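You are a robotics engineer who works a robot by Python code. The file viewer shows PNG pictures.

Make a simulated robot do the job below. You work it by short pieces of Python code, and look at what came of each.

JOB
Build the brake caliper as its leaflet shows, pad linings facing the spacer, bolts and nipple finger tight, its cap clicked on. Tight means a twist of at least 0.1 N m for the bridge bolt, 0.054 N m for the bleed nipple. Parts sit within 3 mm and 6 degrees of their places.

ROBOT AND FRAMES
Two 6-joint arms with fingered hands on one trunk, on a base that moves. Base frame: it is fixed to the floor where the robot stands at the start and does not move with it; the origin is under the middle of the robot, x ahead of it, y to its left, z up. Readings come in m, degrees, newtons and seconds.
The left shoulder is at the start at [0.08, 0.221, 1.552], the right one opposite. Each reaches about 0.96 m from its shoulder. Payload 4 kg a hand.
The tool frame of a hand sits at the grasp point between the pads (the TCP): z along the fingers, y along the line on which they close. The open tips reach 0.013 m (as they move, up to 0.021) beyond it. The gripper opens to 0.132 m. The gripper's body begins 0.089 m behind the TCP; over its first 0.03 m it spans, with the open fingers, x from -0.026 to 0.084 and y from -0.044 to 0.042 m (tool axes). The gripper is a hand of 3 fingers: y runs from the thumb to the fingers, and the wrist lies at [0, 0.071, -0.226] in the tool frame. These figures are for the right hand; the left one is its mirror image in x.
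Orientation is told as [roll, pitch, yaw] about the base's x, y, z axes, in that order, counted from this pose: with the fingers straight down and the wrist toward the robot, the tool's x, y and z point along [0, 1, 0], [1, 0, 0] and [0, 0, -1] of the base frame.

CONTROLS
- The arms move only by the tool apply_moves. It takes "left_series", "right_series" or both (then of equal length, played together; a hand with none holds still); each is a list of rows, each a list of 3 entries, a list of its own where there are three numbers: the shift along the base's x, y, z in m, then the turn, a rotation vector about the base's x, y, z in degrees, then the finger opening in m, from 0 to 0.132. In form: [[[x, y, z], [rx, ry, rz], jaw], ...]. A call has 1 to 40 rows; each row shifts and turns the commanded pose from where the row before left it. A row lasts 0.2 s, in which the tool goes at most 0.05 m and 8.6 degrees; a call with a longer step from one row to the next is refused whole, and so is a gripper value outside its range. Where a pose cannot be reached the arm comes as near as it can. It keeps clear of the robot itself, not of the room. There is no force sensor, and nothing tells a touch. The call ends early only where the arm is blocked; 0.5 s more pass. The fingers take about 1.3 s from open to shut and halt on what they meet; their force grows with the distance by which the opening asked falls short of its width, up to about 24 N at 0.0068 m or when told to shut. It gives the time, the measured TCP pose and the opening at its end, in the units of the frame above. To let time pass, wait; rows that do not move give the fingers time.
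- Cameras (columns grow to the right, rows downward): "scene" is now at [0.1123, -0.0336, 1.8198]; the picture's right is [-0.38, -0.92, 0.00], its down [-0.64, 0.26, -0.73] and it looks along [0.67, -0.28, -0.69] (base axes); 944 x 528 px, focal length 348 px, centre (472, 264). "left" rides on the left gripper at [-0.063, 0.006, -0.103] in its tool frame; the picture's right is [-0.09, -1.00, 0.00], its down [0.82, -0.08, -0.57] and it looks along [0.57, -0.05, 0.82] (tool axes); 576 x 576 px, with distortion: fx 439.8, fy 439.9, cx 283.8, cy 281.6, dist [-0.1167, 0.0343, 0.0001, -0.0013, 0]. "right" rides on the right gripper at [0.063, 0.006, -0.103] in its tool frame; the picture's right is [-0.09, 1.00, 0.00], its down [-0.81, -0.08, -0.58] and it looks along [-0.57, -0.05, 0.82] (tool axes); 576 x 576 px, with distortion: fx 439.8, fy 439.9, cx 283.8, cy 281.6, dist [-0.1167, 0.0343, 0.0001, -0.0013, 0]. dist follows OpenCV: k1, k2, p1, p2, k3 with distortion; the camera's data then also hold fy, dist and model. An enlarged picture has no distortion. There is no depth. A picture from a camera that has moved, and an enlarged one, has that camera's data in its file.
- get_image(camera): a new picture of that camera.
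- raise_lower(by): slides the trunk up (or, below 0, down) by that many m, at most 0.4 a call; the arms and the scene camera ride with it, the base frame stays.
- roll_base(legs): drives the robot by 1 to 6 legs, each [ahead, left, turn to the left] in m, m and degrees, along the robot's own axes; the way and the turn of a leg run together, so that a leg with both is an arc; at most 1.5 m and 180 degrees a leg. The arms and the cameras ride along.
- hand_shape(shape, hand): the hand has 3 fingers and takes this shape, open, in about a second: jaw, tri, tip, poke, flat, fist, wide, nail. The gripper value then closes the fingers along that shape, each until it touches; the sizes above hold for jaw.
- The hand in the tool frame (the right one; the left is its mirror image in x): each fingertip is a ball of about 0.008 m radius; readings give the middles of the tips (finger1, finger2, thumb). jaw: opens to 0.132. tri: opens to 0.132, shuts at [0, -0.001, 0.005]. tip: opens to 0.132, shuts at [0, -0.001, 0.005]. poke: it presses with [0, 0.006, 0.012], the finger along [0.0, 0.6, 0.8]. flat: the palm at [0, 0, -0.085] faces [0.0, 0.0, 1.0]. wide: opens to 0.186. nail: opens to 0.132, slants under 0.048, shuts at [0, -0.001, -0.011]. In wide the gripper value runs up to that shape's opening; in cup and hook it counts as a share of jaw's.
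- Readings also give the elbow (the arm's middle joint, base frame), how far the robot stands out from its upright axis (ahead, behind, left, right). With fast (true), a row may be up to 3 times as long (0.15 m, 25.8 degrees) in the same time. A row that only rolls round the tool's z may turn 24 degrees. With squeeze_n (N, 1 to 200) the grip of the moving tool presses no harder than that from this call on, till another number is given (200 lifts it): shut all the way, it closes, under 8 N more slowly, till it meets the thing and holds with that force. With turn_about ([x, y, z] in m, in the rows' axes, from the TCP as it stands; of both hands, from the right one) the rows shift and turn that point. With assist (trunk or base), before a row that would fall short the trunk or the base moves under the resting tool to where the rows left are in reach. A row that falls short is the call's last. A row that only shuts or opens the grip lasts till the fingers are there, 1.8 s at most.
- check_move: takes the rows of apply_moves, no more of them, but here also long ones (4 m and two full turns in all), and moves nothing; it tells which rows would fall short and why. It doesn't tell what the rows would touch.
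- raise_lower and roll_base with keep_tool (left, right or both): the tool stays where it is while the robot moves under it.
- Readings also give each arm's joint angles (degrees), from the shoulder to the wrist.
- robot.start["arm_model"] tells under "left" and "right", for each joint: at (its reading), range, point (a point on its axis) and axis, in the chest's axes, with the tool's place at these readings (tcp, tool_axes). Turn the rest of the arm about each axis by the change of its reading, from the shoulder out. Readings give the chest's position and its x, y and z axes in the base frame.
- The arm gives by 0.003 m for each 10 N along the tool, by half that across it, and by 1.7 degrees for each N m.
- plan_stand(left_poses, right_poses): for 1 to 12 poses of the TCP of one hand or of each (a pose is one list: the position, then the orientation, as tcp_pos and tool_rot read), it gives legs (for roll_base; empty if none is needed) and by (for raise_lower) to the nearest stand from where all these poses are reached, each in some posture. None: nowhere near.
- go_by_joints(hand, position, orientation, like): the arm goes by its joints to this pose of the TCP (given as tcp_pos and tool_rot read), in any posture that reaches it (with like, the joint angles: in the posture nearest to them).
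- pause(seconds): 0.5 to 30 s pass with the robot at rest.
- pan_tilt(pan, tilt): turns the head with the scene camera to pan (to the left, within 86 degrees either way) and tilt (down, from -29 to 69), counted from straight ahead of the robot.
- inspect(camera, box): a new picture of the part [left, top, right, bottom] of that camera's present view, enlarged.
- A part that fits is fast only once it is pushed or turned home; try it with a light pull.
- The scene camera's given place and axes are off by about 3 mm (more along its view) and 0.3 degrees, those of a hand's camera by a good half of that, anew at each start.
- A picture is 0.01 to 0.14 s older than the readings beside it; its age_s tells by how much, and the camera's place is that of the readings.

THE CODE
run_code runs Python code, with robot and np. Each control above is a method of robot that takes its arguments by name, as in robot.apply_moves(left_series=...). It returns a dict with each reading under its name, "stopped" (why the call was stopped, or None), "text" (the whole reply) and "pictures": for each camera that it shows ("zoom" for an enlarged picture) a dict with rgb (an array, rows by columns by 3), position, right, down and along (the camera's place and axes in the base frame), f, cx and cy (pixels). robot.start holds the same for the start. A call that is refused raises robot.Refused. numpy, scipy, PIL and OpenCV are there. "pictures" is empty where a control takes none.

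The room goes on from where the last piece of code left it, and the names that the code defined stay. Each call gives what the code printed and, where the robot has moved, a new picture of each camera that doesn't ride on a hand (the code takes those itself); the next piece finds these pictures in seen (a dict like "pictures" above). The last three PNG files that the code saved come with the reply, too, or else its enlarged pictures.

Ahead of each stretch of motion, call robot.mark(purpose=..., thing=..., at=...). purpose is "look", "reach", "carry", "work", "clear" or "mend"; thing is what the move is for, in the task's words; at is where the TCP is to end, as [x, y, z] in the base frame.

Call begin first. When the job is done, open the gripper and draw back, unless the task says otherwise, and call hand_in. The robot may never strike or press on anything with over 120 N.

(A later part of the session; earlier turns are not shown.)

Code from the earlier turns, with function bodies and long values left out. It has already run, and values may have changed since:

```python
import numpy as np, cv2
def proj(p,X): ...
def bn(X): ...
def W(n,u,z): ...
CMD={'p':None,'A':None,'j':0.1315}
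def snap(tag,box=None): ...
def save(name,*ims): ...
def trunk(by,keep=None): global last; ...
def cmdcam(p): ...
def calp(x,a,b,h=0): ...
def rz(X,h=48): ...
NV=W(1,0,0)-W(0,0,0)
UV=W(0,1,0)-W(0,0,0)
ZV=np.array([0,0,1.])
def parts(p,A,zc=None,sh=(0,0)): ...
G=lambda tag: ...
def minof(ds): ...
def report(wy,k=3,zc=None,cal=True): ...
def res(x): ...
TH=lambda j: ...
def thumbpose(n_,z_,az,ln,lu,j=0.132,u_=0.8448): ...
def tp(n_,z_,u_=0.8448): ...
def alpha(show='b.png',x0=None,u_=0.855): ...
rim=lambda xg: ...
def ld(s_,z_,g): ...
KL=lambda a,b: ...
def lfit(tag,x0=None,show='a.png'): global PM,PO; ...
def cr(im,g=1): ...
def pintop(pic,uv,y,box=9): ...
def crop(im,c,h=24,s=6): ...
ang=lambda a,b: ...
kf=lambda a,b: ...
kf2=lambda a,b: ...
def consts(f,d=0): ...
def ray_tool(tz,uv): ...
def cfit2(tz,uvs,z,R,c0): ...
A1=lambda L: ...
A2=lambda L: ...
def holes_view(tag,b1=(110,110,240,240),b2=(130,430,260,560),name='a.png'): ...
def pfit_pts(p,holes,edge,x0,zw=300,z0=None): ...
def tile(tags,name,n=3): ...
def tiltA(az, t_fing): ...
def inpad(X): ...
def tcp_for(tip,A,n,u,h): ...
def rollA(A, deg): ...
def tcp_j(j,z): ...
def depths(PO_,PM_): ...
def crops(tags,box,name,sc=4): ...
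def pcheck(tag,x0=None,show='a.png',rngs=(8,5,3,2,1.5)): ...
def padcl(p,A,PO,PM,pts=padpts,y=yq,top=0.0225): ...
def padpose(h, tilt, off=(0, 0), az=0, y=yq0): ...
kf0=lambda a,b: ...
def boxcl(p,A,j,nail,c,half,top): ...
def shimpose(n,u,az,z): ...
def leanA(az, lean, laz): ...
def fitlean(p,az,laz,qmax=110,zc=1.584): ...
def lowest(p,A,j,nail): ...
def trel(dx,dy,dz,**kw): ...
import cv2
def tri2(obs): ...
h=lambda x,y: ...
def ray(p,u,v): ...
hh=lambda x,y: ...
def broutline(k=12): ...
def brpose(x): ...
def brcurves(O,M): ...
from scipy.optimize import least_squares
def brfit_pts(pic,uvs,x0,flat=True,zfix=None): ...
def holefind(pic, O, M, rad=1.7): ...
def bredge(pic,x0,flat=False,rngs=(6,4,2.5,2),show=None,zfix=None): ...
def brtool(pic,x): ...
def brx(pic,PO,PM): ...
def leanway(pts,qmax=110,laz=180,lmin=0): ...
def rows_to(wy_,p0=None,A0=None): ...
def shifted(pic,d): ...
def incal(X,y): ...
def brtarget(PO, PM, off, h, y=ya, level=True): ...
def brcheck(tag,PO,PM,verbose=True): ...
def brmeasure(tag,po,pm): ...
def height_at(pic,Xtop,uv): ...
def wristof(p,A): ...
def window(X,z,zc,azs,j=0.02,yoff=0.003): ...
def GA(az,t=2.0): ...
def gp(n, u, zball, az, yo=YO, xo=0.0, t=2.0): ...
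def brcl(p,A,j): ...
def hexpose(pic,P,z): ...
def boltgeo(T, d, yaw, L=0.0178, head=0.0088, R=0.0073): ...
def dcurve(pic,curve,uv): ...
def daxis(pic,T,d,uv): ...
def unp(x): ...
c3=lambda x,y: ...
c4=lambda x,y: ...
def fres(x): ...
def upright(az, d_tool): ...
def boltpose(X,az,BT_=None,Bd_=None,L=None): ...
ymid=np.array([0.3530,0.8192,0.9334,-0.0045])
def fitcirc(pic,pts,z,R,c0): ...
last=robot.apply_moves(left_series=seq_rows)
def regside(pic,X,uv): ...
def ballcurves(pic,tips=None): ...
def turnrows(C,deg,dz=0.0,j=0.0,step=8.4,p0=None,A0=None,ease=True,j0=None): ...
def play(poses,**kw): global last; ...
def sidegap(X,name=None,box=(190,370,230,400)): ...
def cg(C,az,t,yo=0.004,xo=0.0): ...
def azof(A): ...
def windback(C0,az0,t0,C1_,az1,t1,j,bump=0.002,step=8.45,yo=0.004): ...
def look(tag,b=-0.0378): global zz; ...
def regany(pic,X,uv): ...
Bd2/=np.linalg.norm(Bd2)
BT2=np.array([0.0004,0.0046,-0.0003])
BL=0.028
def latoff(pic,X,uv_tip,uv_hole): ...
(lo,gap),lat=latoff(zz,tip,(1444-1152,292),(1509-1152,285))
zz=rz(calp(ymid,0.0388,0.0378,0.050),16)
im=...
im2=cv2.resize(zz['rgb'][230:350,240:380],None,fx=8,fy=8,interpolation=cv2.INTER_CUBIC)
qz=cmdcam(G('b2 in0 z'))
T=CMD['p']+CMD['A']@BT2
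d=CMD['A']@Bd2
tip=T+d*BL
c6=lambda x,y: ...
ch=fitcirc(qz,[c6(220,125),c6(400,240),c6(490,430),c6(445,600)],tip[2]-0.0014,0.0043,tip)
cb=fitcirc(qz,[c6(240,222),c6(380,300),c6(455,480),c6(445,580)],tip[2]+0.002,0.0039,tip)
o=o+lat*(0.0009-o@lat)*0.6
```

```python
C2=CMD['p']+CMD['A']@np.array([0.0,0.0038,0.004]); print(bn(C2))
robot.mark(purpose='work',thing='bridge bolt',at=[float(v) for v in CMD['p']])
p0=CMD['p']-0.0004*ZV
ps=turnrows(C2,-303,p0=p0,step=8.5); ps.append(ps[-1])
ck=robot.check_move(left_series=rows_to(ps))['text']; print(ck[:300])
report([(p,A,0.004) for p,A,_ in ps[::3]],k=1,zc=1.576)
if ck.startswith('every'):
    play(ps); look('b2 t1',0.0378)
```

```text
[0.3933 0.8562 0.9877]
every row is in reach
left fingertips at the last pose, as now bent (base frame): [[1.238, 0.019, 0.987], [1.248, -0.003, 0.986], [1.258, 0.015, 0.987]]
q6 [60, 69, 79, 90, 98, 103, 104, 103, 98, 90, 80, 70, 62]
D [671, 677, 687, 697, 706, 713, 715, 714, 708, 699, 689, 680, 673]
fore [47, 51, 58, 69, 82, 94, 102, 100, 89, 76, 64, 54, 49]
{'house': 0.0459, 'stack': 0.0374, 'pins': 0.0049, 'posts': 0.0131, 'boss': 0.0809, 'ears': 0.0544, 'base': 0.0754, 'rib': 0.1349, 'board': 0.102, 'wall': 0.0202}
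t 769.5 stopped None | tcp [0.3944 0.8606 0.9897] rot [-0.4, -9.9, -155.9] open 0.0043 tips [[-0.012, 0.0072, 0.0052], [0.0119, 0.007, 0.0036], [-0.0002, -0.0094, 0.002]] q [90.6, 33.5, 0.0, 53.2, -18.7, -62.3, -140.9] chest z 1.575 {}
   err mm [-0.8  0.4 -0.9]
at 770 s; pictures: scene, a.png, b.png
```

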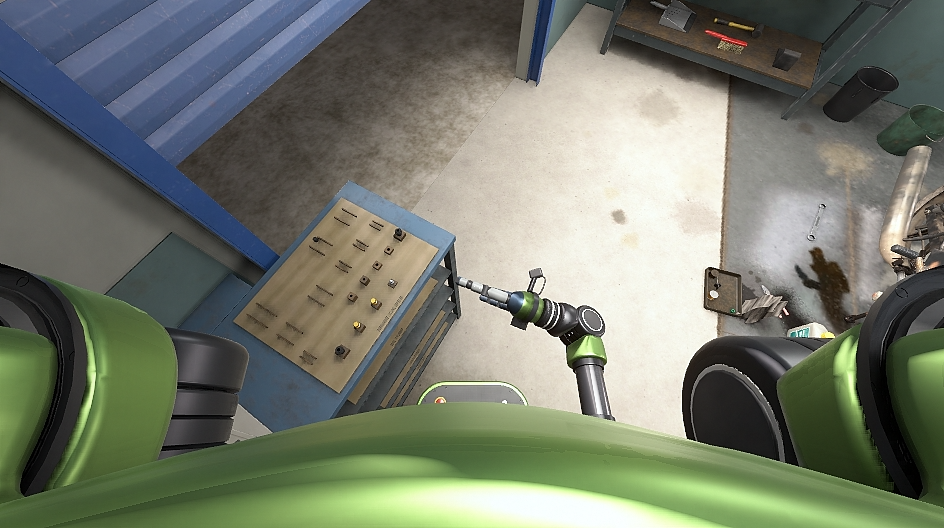

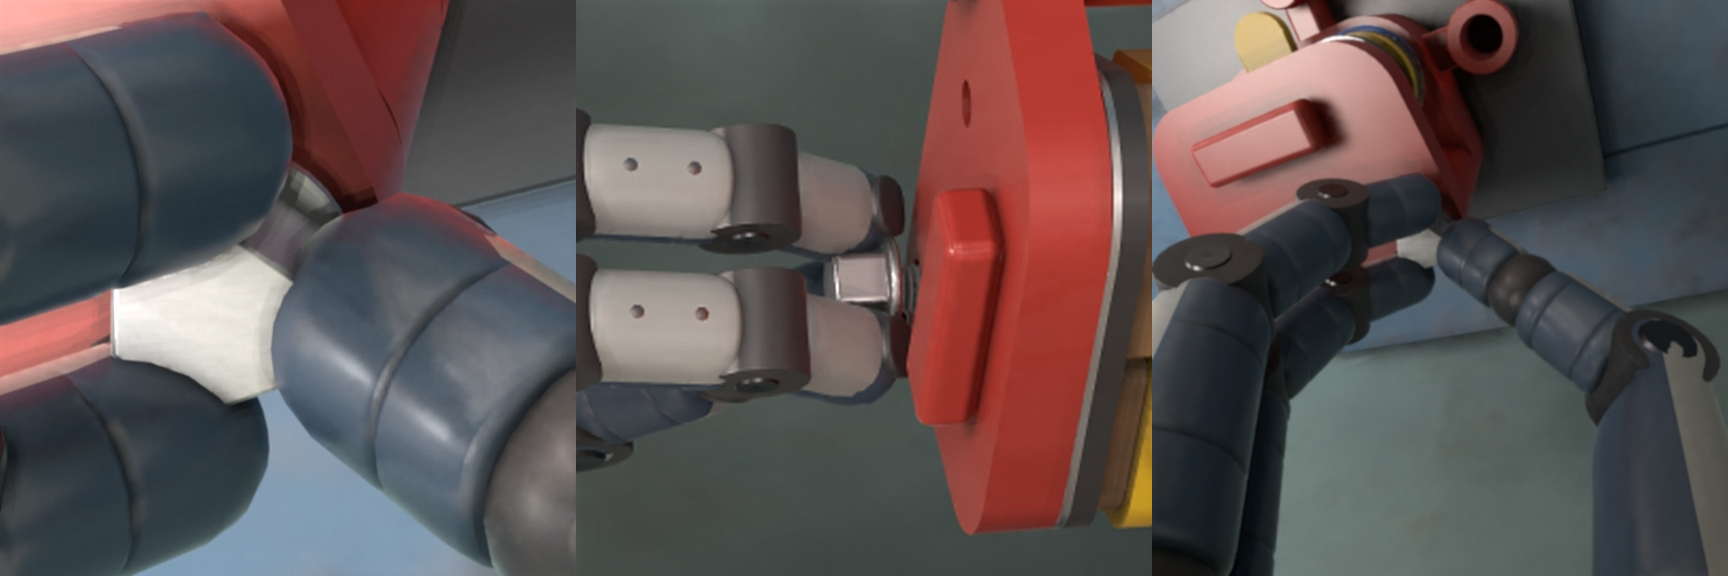

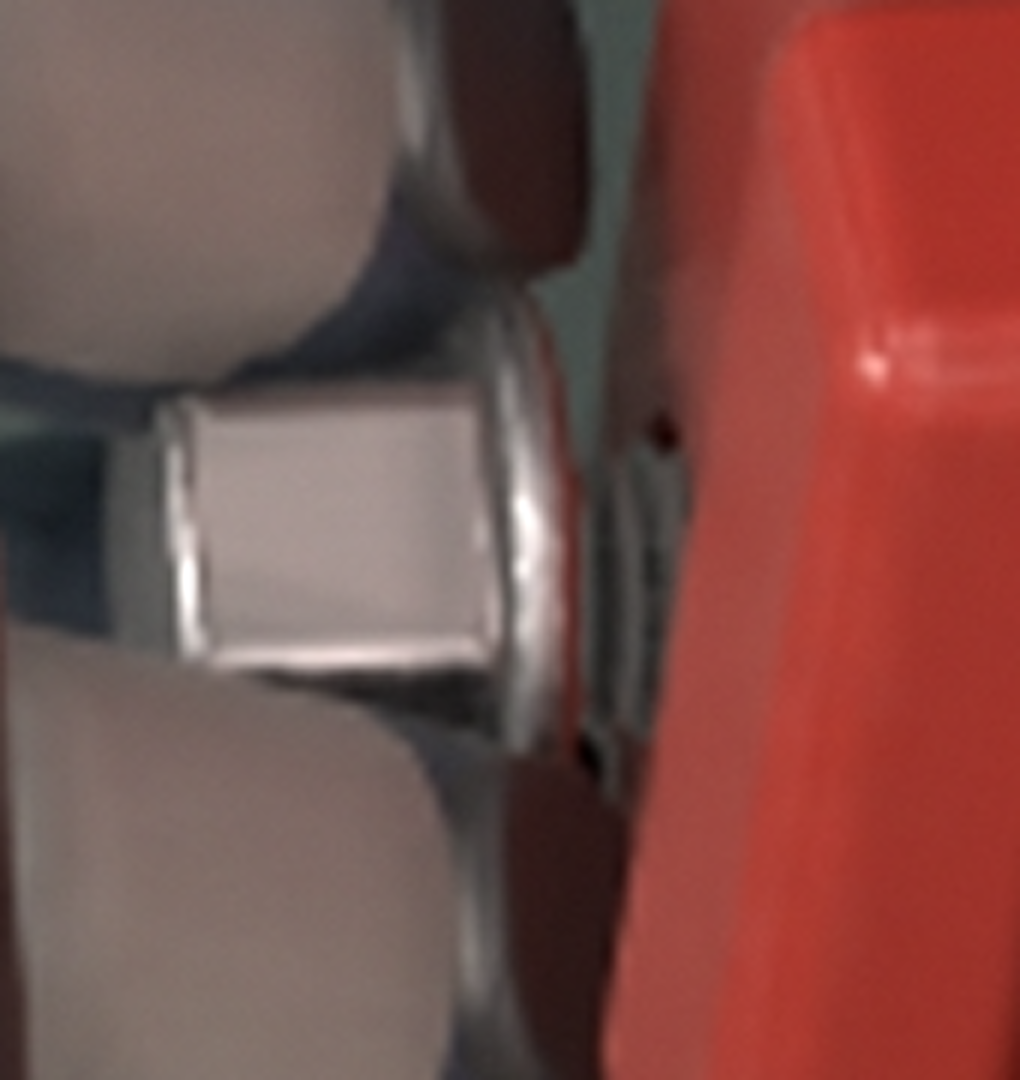

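```python
Cl=W(0.3931,0.8562,0.9890)
az0=azof(CMD['A']); Cnow=CMD['p']+CMD['A']@np.array([0,0.004,0.004])
wb=windback(Cnow+0.004*ZV,az0,9.7,Cl+0.011*ZV,az0+303,6.0,0.019,bump=0.002,step=8.5)
ps=[(CMD['p']+0.001*ZV,CMD['A'],0.010),(CMD['p']+0.004*ZV,CMD['A'],0.019)]+wb
ps.append(ps[-1]); print(len(ps))
ck=robot.check_move(left_series=rows_to(ps))['text']; print(ck[:100])
report([(p,A,0.019) for p,A,_ in ps[::3]],k=1,zc=1.575)
if ck.startswith('every'):
    play(ps)
    trunk(-0.011,'right')
    look('b2 r1',0.0378)
```

```text
40
every row is in reach
left fingertips at the last pose, as now bent (base frame): [[1.25, 0.021, 0.9
q6 [62, 67, 78, 89, 98, 104, 105, 105, 102, 96, 86, 74, 64, 60]
D [673, 674, 681, 692, 703, 712, 717, 717, 711, 700, 686, 671, 658, 654]
fore [49, 52, 60, 71, 86, 102, 114, 112, 97, 79, 64, 53, 46, 44]
{'house': 0.0468, 'stack': 0.0423, 'pins': 0.0121, 'posts': 0.0164, 'boss': 0.0844, 'ears': 0.0592, 'base': 0.0751, 'rib': 0.1356, 'board': 0.0889, 'wall': 0.0208}
t 777.8 stopped None | tcp [0.3971 0.856  1.0025] rot [0.1, -6.3, 147.5] open 0.0206 tips [[-0.0117, 0.018, 0.0046], [0.0111, 0.0175, 0.0048], [0.0002, -0.0196, 0.0039]] q [93.7, 29.8, 0.0, 60.9, 16.0, -60.6, 150.2] chest z 1.575 {}
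   err mm [-0.3 -0.8 -1.1]
t 778.7 stopped None | tcp [0.3972 0.8565 0.9905] rot [0.0, -6.4, 147.3] open 0.0206 tips [[-0.0117, 0.018, 0.0046], [0.0111, 0.0175, 0.0048], [0.0002, -0.0196, 0.0039]] q [93.7, 29.9, 0.0, 60.4, 16.1, -60.2, 150.0] chest z 1.5677 {}
   err mm [-0.2 -0.3 -2.1] [-0.818, 0.022]
at 779 s; pictures: scene, a.png, b.png
```

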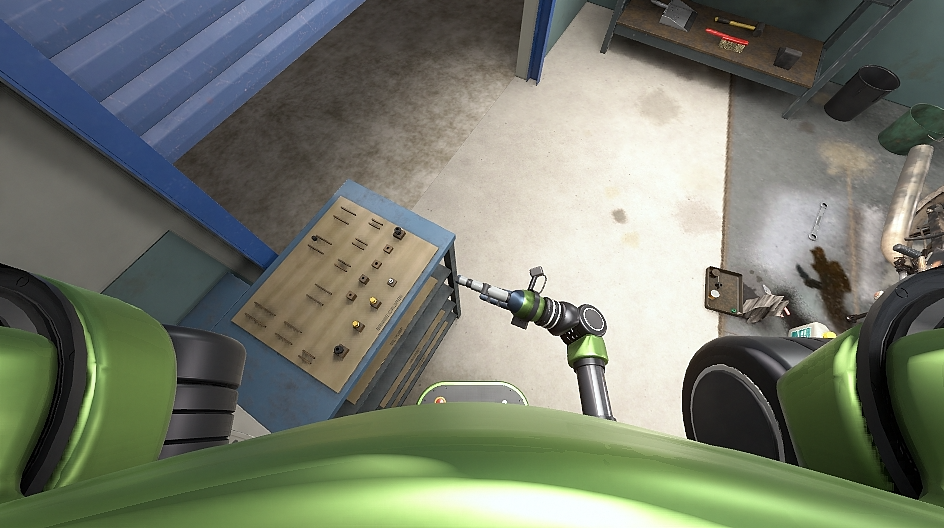

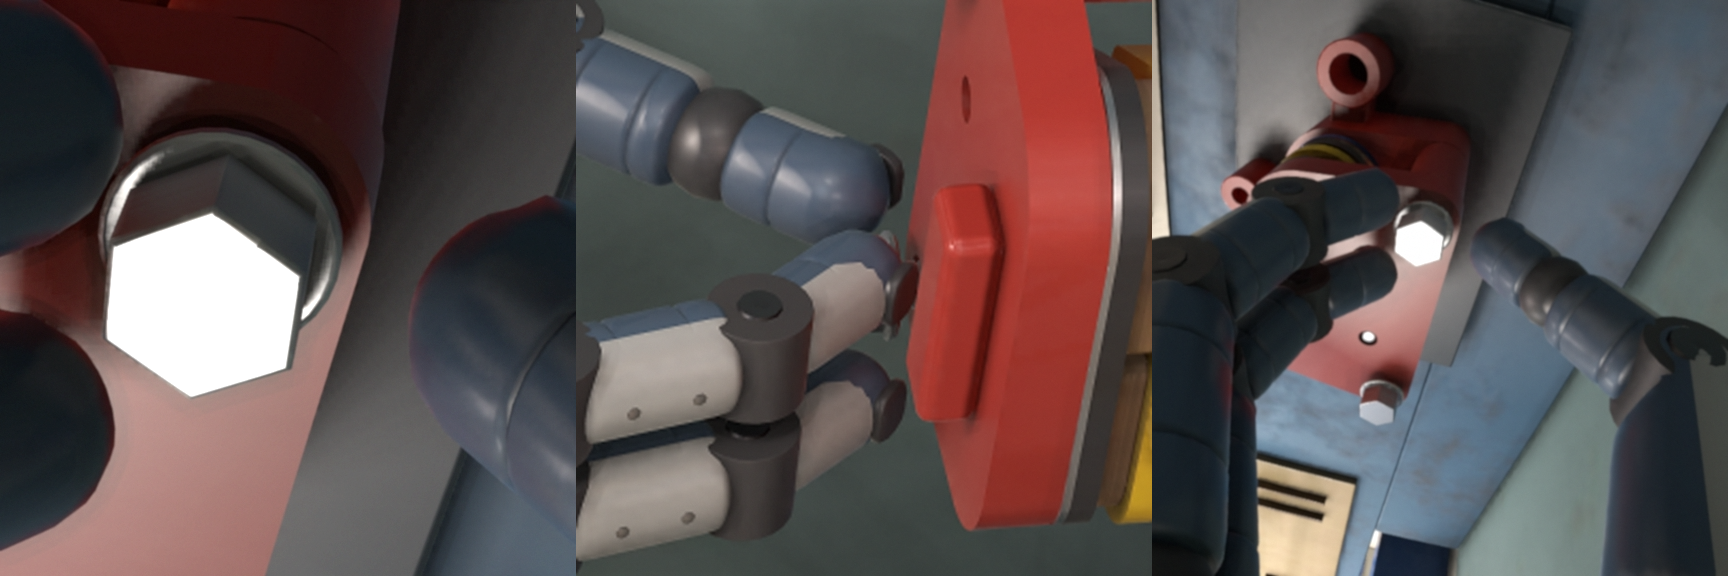

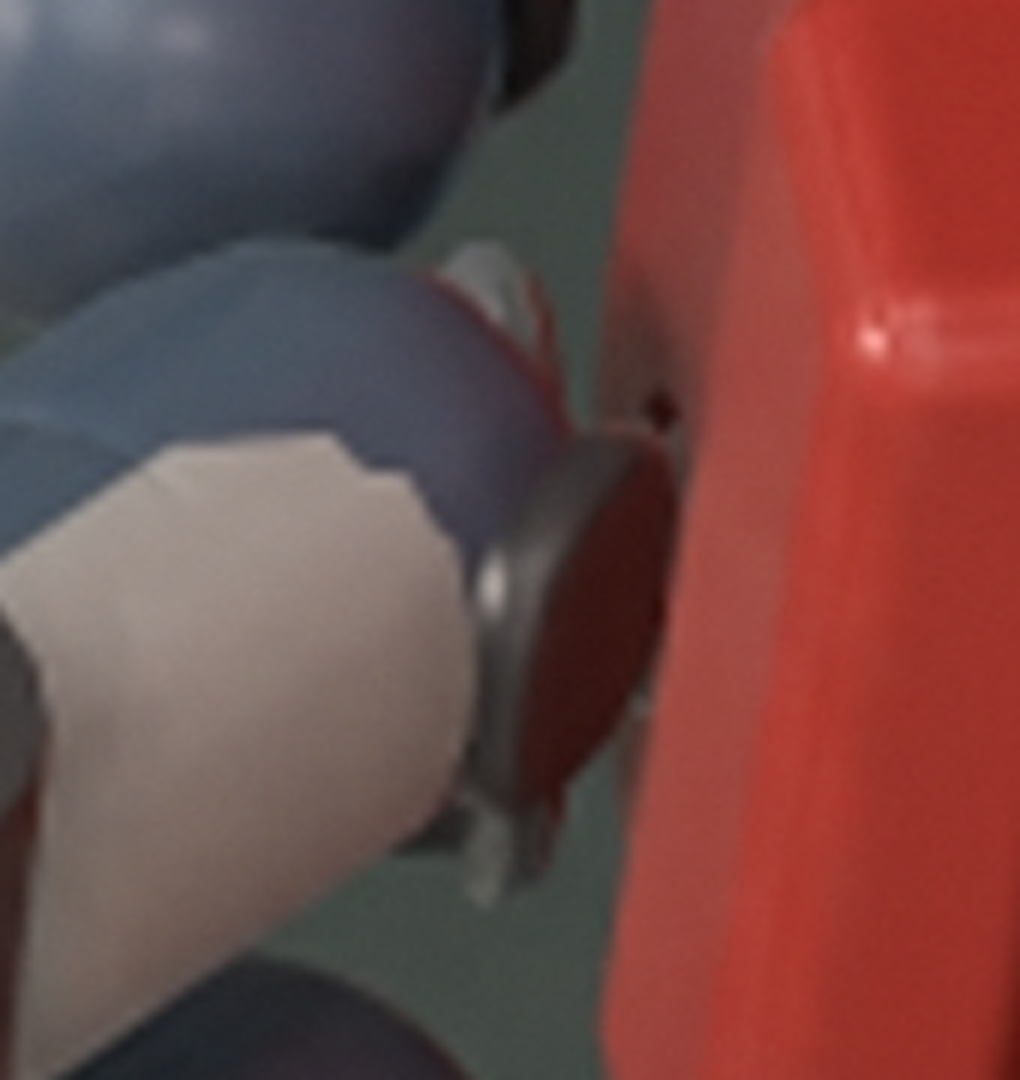

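```python
def stroke(C,az,t,deg,dz=0.0,sq=12,yo=0.004):
    p,A=cg(C,az,t,yo=yo)
    ps=[(p,A,0.012),(p,A,0.0)]+turnrows(C,-deg,dz=dz,p0=p,A0=A,step=8.5); ps.append(ps[-1])
    ck=robot.check_move(left_series=rows_to(ps))['text']
    if not ck.startswith('every'): print(ck[:500]); return False
    play(ps,squeeze_n=sq); return True
def rewind(C,az,t,t0,up=0.0035,yo=0.004):
    az0=azof(CMD['A']); Cn=CMD['p']+CMD['A']@np.array([0,yo,0.004])
    wb=windback(Cn+up*ZV,az0,t0,C+up*ZV,az,t,0.019,bump=0.0,step=8.55,yo=yo)
    k=len(wb)
    wb=[(p-up*ZV*max(0,1-(k-1-i)/4),A,j) for i,(p,A,j) in enumerate(wb)]
    ps=[(CMD['p']+0.001*ZV,CMD['A'],0.010),(CMD['p']+up*ZV,CMD['A'],0.019)]+wb
    if len(ps)<40: ps.append(ps[-1])
    ck=robot.check_move(left_series=rows_to(ps))['text']
    if not ck.startswith('every'): print(ck[:500]); return False
    play(ps); return True
Cl=W(0.3925,0.8562,0.9890)
if stroke(Cl,187,6.0,301,dz=-0.0003): look('b2 t2',0.0378)
```

```text
t 787.5 stopped None | tcp [0.3933 0.8592 0.9912] rot [-0.6, -6.3, -152.2] open 0.0009 tips [[-0.0112, 0.0058, 0.0051], [0.0116, 0.0068, 0.0046], [0.0004, -0.0103, 0.0044]] q [89.3, 30.6, 0.0, 59.5, -23.2, -64.7, -135.8] chest z 1.5657 {}
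   err mm [-0.9 -1.  -1.1]
at 788 s; pictures: scene, a.png, b.png
```

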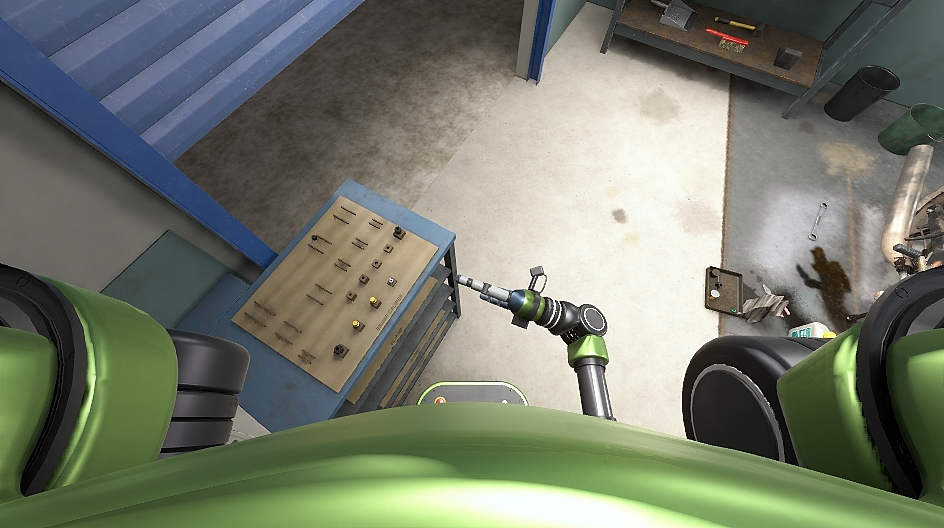

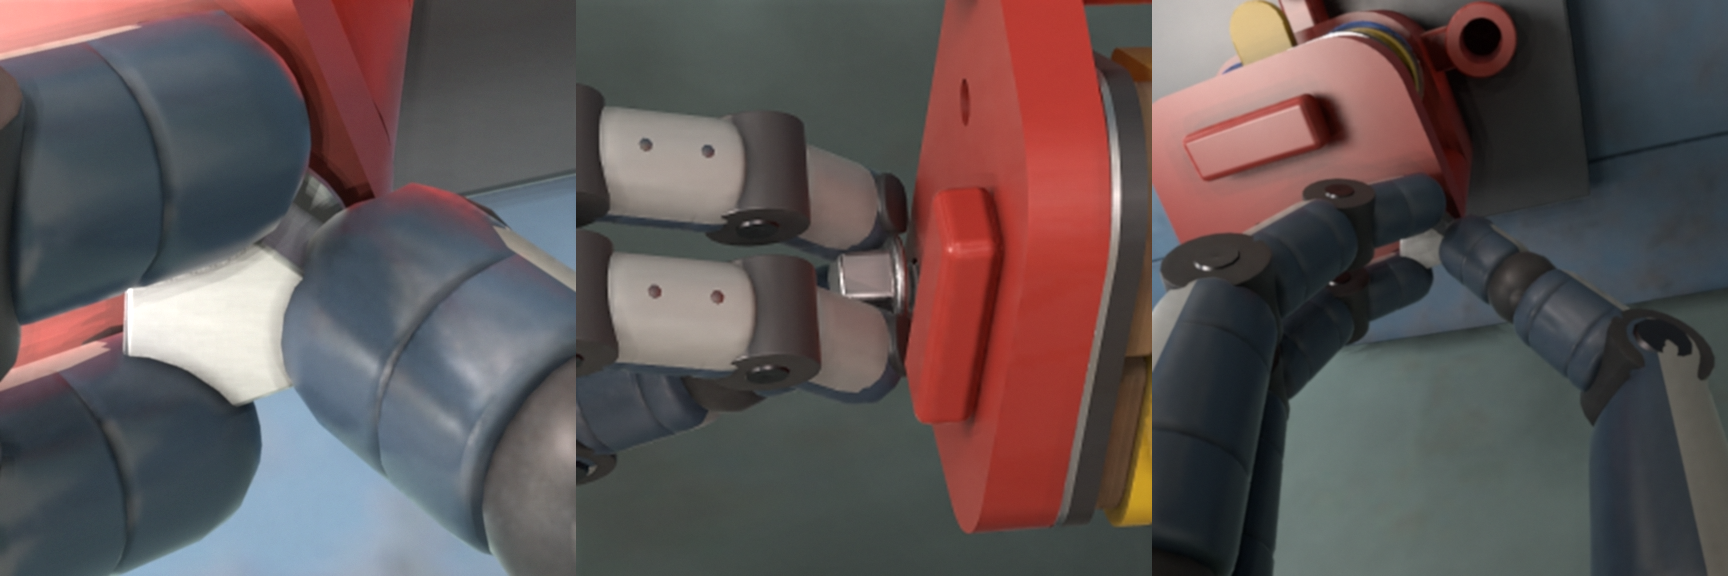

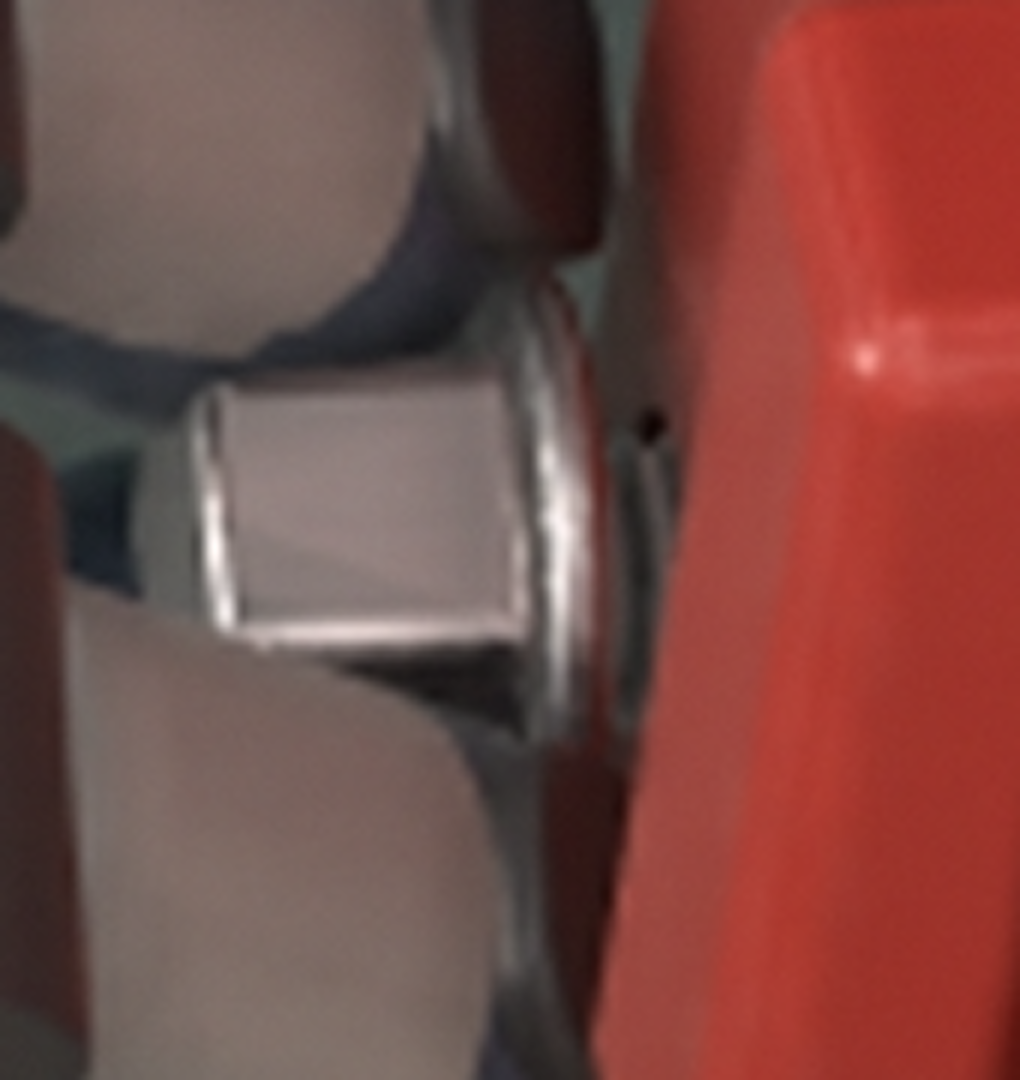

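```python
Cl=W(0.3925,0.8560,0.9886)
if rewind(Cl,185,6.0,6.0):
    snap('b2 r2 z',(218,170,358,310))
    im0=np.clip(G('b2 r2 z')['rgb']*1.3,0,255).astype(np.uint8)
    if stroke(Cl,185,6.0,301,dz=-0.0003): look('b2 t3',0.0378)
    save('c.png',im0)
```

```text
t 795.6 stopped None | tcp [0.3947 0.8529 0.991 ] rot [-0.2, -6.5, 147.0] open 0.0191 tips [[-0.0119, 0.0168, 0.0047], [0.0126, 0.0172, 0.0049], [0.0, -0.0192, 0.0039]] q [93.5, 29.3, 0.0, 61.9, 15.8, -61.2, 150.1] chest z 1.564 {}
   err mm [-2.2 -3.5 -1.2]
t 804.6 stopped None | tcp [0.3932 0.8591 0.9951] rot [-0.7, -6.4, -154.0] open 0.0039 tips [[-0.0117, 0.0067, 0.0033], [0.0117, 0.0049, 0.0031], [-0.0003, -0.0104, 0.0039]] q [89.4, 30.7, 0.0, 59.9, -22.1, -64.7, -138.3] chest z 1.5645 {}
   err mm [-1.2 -0.9  3.2]
at 805 s; pictures: scene, a.png, b.png, c.png
```

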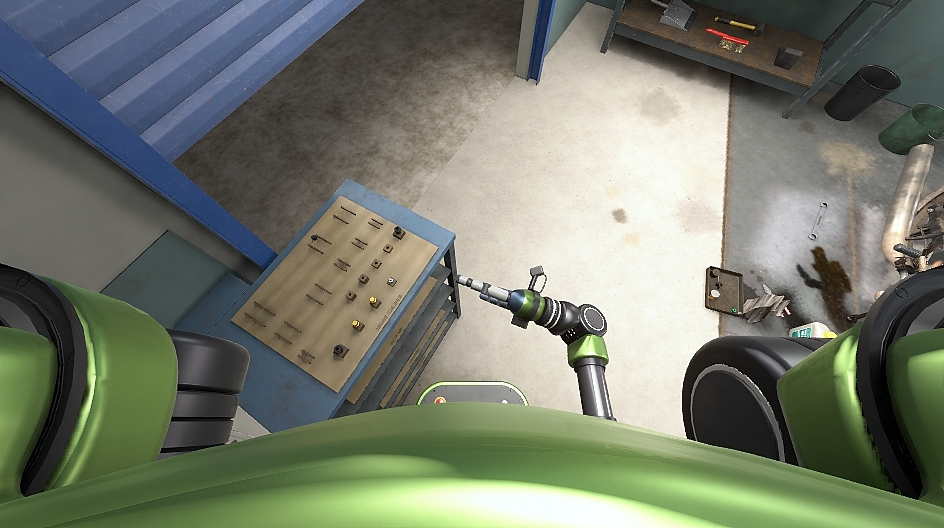

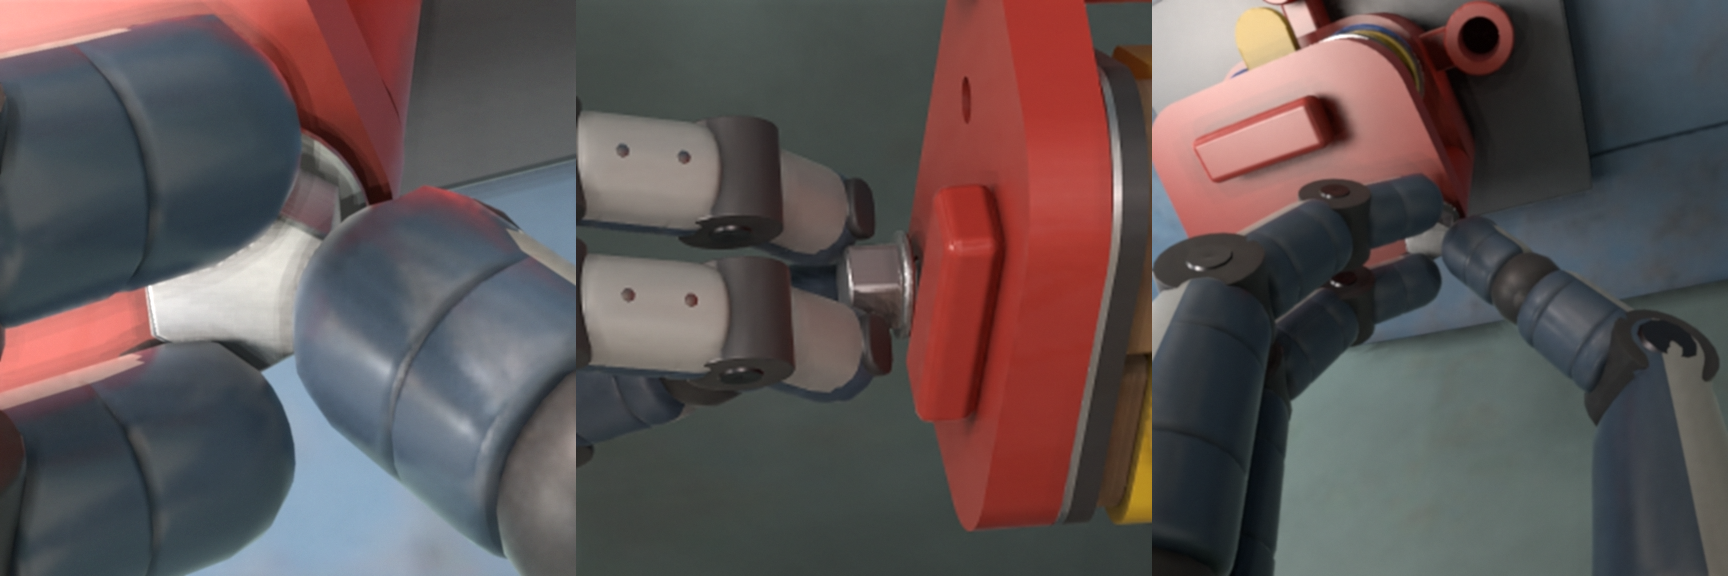

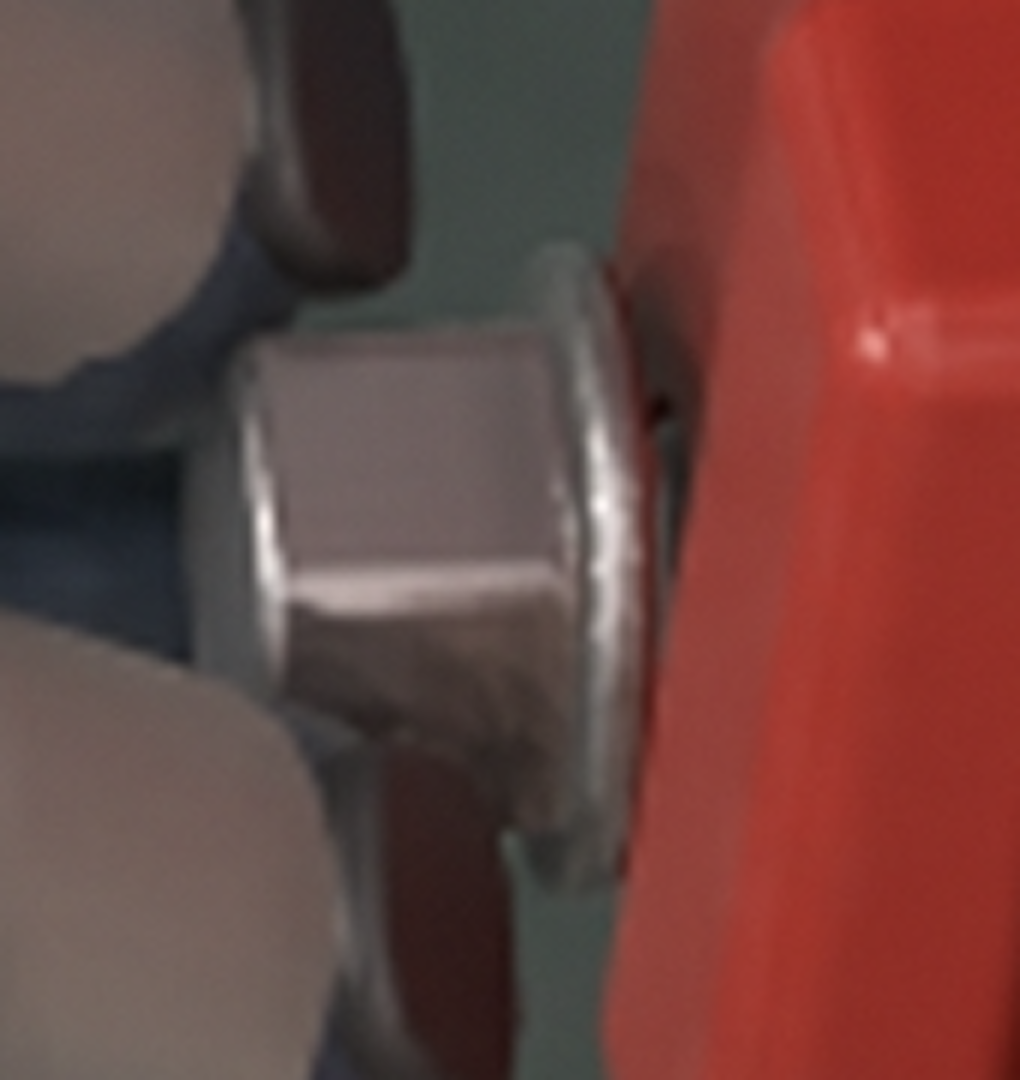

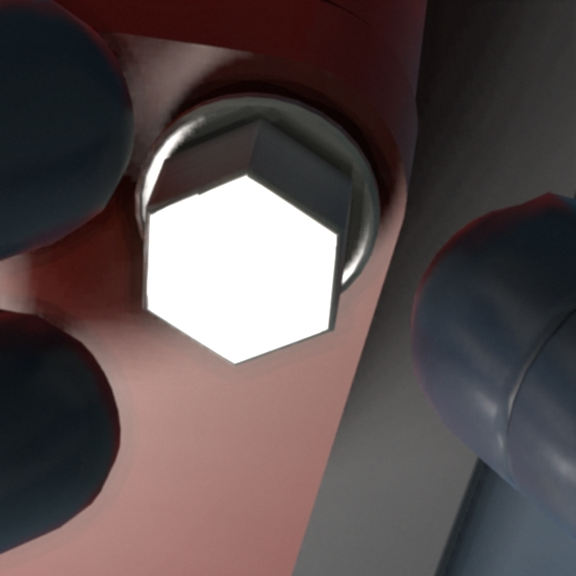

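```python
def rewind(C,az,t,t0,up=0.004,yo=0.004,j=0.019):
    az0=azof(CMD['A']); Cn=CMD['p']+CMD['A']@np.array([0,yo,0.004])
    play([(CMD['p']+0.002*ZV,CMD['A'],0.010),(CMD['p']+up*ZV,CMD['A'],j)]) if False else None
    wb=windback(Cn+up*ZV,az0,t0,C+up*ZV,az,t,j,bump=0.0,step=8.55,yo=yo)
    k=len(wb)
    wb=[(p-up*ZV*max(0,1-(k-1-i)/4),A,j_) for i,(p,A,j_) in enumerate(wb)]
    ps=[(CMD['p']+up*0.7*ZV,CMD['A'],0.016)]+wb
    while len(ps)<min(40,k+3): ps.append(ps[-1])
    ck=robot.check_move(left_series=rows_to(ps))['text']
    if not ck.startswith('every'): print(ck[:500]); return False
    play(ps); return True
Cl=W(0.3928,0.8565,0.9884)
if rewind(Cl,182,5.6,6.0): look('b2 r3',0.0378)
```

```text
t 812.6 stopped None | tcp [0.3953 0.8538 0.9912] rot [-0.2, -6.2, 144.0] open 0.0189 tips [[-0.0116, 0.017, 0.0043], [0.0118, 0.0176, 0.0054], [0.0006, -0.0188, 0.0032]] q [93.8, 29.5, 0.0, 61.5, 17.9, -61.7, 146.3] chest z 1.5639 {}
   err mm [-1.8 -2.8 -0.8]
at 813 s; pictures: scene, a.png, b.png
```

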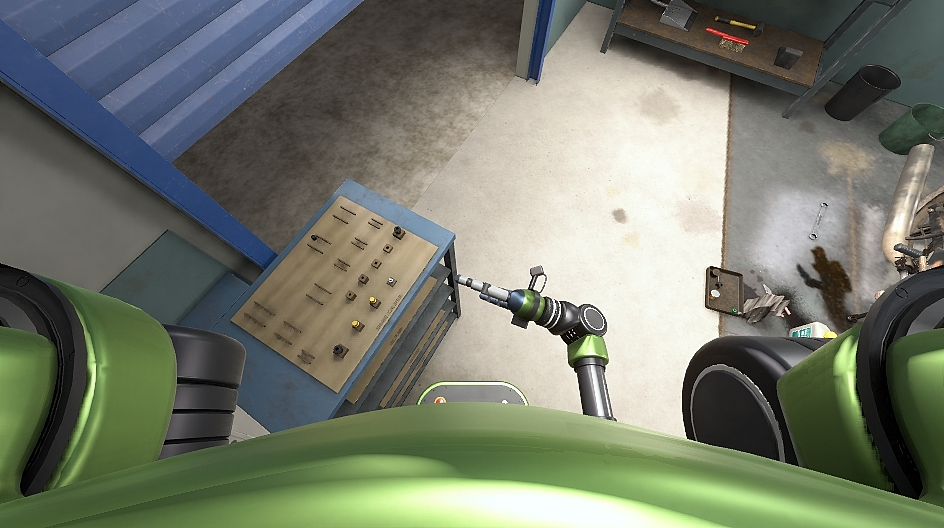

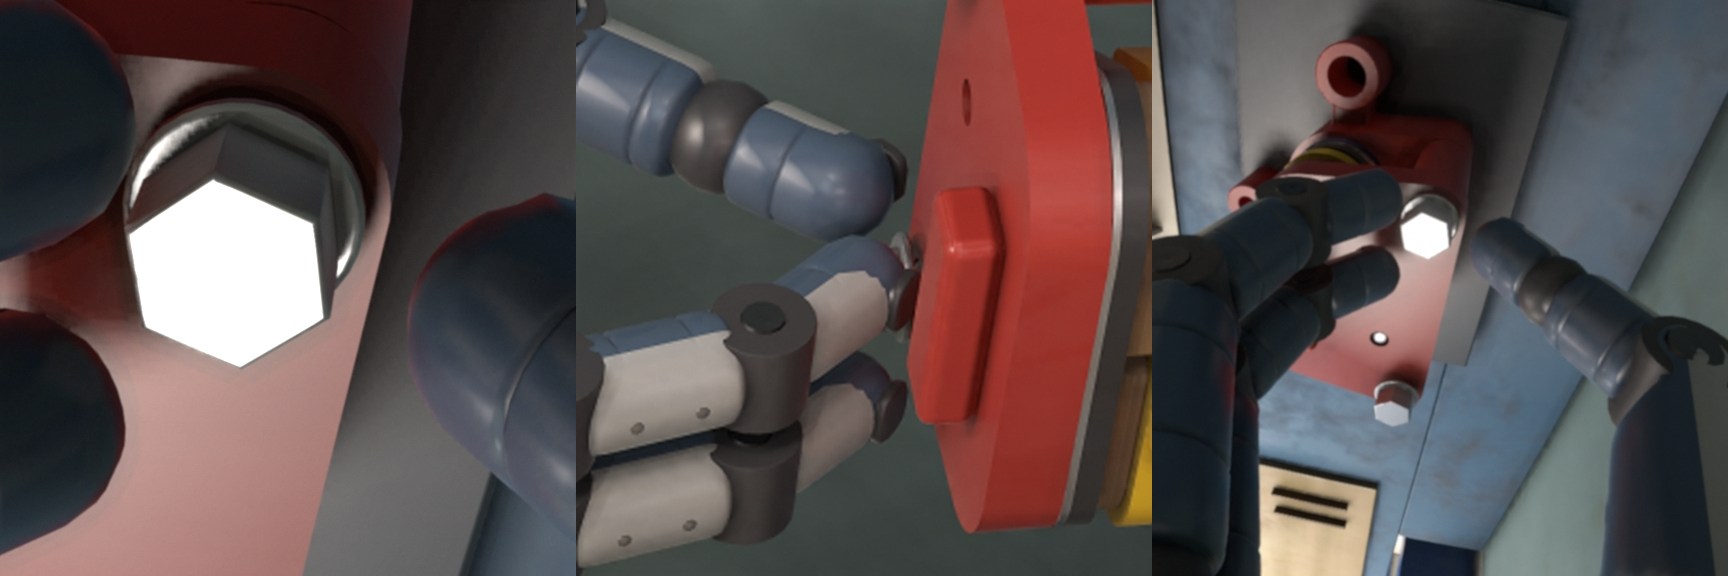

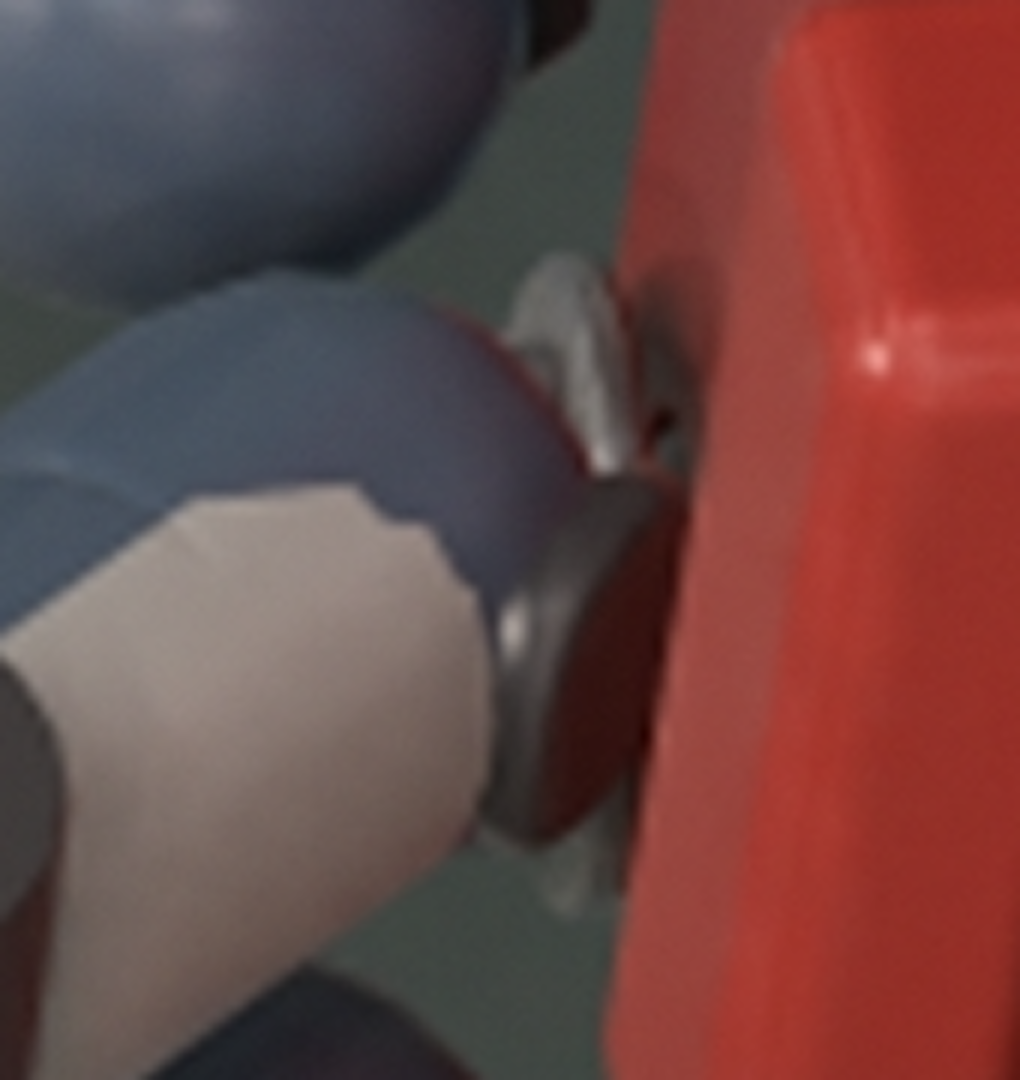

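```python
print(last['chest position'],last['chest axes'],bn(np.array(last['left_elbow'])))
qz=cmdcam(G('b2 r3 z')); Hh=[(215,178),(313,221),(324,319),(240,368),(146,329),(128,232)]
for z in [0.987,0.988,0.989,0.990,0.991]: print(z,hexpose(qz,Hh,z))
print(parts(CMD['p'],CMD['A'],1.564))
z1=rz(W(0.21,0.78,1.16),60)
save('a.png',z1['rgb'])
```

```text
[0.4523, 0.219, 1.5639] [[-0.1838, -0.983, -0.0002], [0.983, -0.1838, -0.0014], [0.0014, -0.0005, 1.0]] [0.0626 0.6584 1.258 ]
0.987 (array([0.3955, 0.8563, 0.987 ]), 0.007380277202868577, np.float64(-13.488865914070464))
0.988 (array([0.3956, 0.8569, 0.988 ]), 0.007311711235571766, np.float64(-13.488865914070304))
0.989 (array([0.3956, 0.8574, 0.989 ]), 0.0072431452682748835, np.float64(-13.488865914070594))
0.99 (array([0.3956, 0.858 , 0.99  ]), 0.007174579300978111, np.float64(-13.488865914070672))
0.991 (array([0.3957, 0.8586, 0.991 ]), 0.007106013333681231, np.float64(-13.488865914070388))
{'fore': np.float64(0.03287627893803705), 'wr': np.float64(0.11429264619026164), 'hand': np.float64(0.12629264619026162), 'q6': np.float64(61.785904527329855), 'D': np.float64(0.655115982689686)}
at 813 s; pictures: a.png
```

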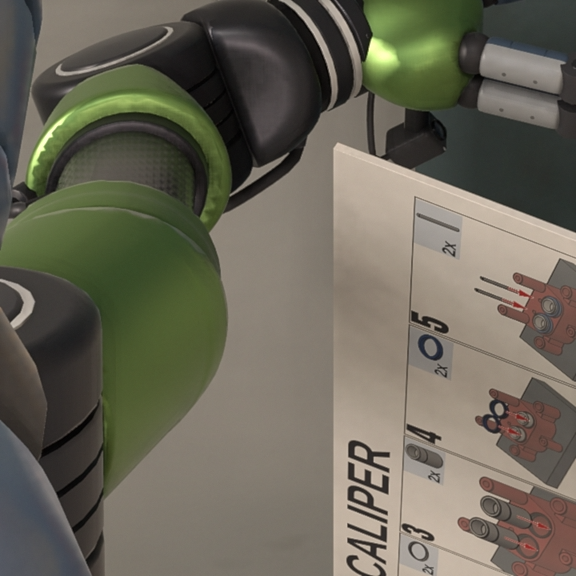

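```python
def stroke2(C0,C1_,az,t,deg,sq=12,yo=0.004,t1=None,step=8.5,pre=True,tail=1):
    t1=t if t1 is None else t1
    p,A=cg(C0,az,t,yo=yo); ps=[(p,A,0.013),(p,A,0.0)] if pre else []
    m=int(np.ceil(abs(deg)/step))+1; w=np.ones(m); w[0]=w[-1]=0.5; s=np.cumsum(w)/w.sum()
    for u_ in s:
        p,A=cg(C0+(C1_-C0)*min(1,u_*2),az-deg*u_,t+(t1-t)*u_,yo=yo); ps.append((p,A,0.0))
    for _ in range(tail):
        if len(ps)<40: ps.append(ps[-1])
    ck=robot.check_move(left_series=rows_to(ps))['text']
    if not ck.startswith('every'): print(ck[:500]); return False
    print('max wrist n',round(max(wristof(p,A)[0] for p,A,_ in ps),4))
    play(ps,squeeze_n=sq); return True
if stroke2(W(0.3948,0.857,0.9882),W(0.3933,0.8566,0.9880),190,5.8,304,sq=8): look('b2 t4',0.0378)
```

```text
max wrist n 0.4367
t 818.0 stopped None | tcp [0.3875 0.8527 0.9914] rot [-0.3, -6.4, 4.2] open 0.0035 tips [[-0.0125, 0.0132, 0.0051], [0.0122, 0.0067, 0.0052], [-0.0002, -0.0084, 0.0035]] q [93.0, 55.7, 0.0, 12.8, 6.9, -101.2, 11.0] chest z 1.5657 {'left hand out of reach, approached as far as the arm can': 'row 21 (row 21: the arm is stretched; short by 0.002 m and 8.0 degrees)'}
   err mm [-7.6 -7.9 -0.2]
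at 818 s; pictures: scene, a.png, b.png
```

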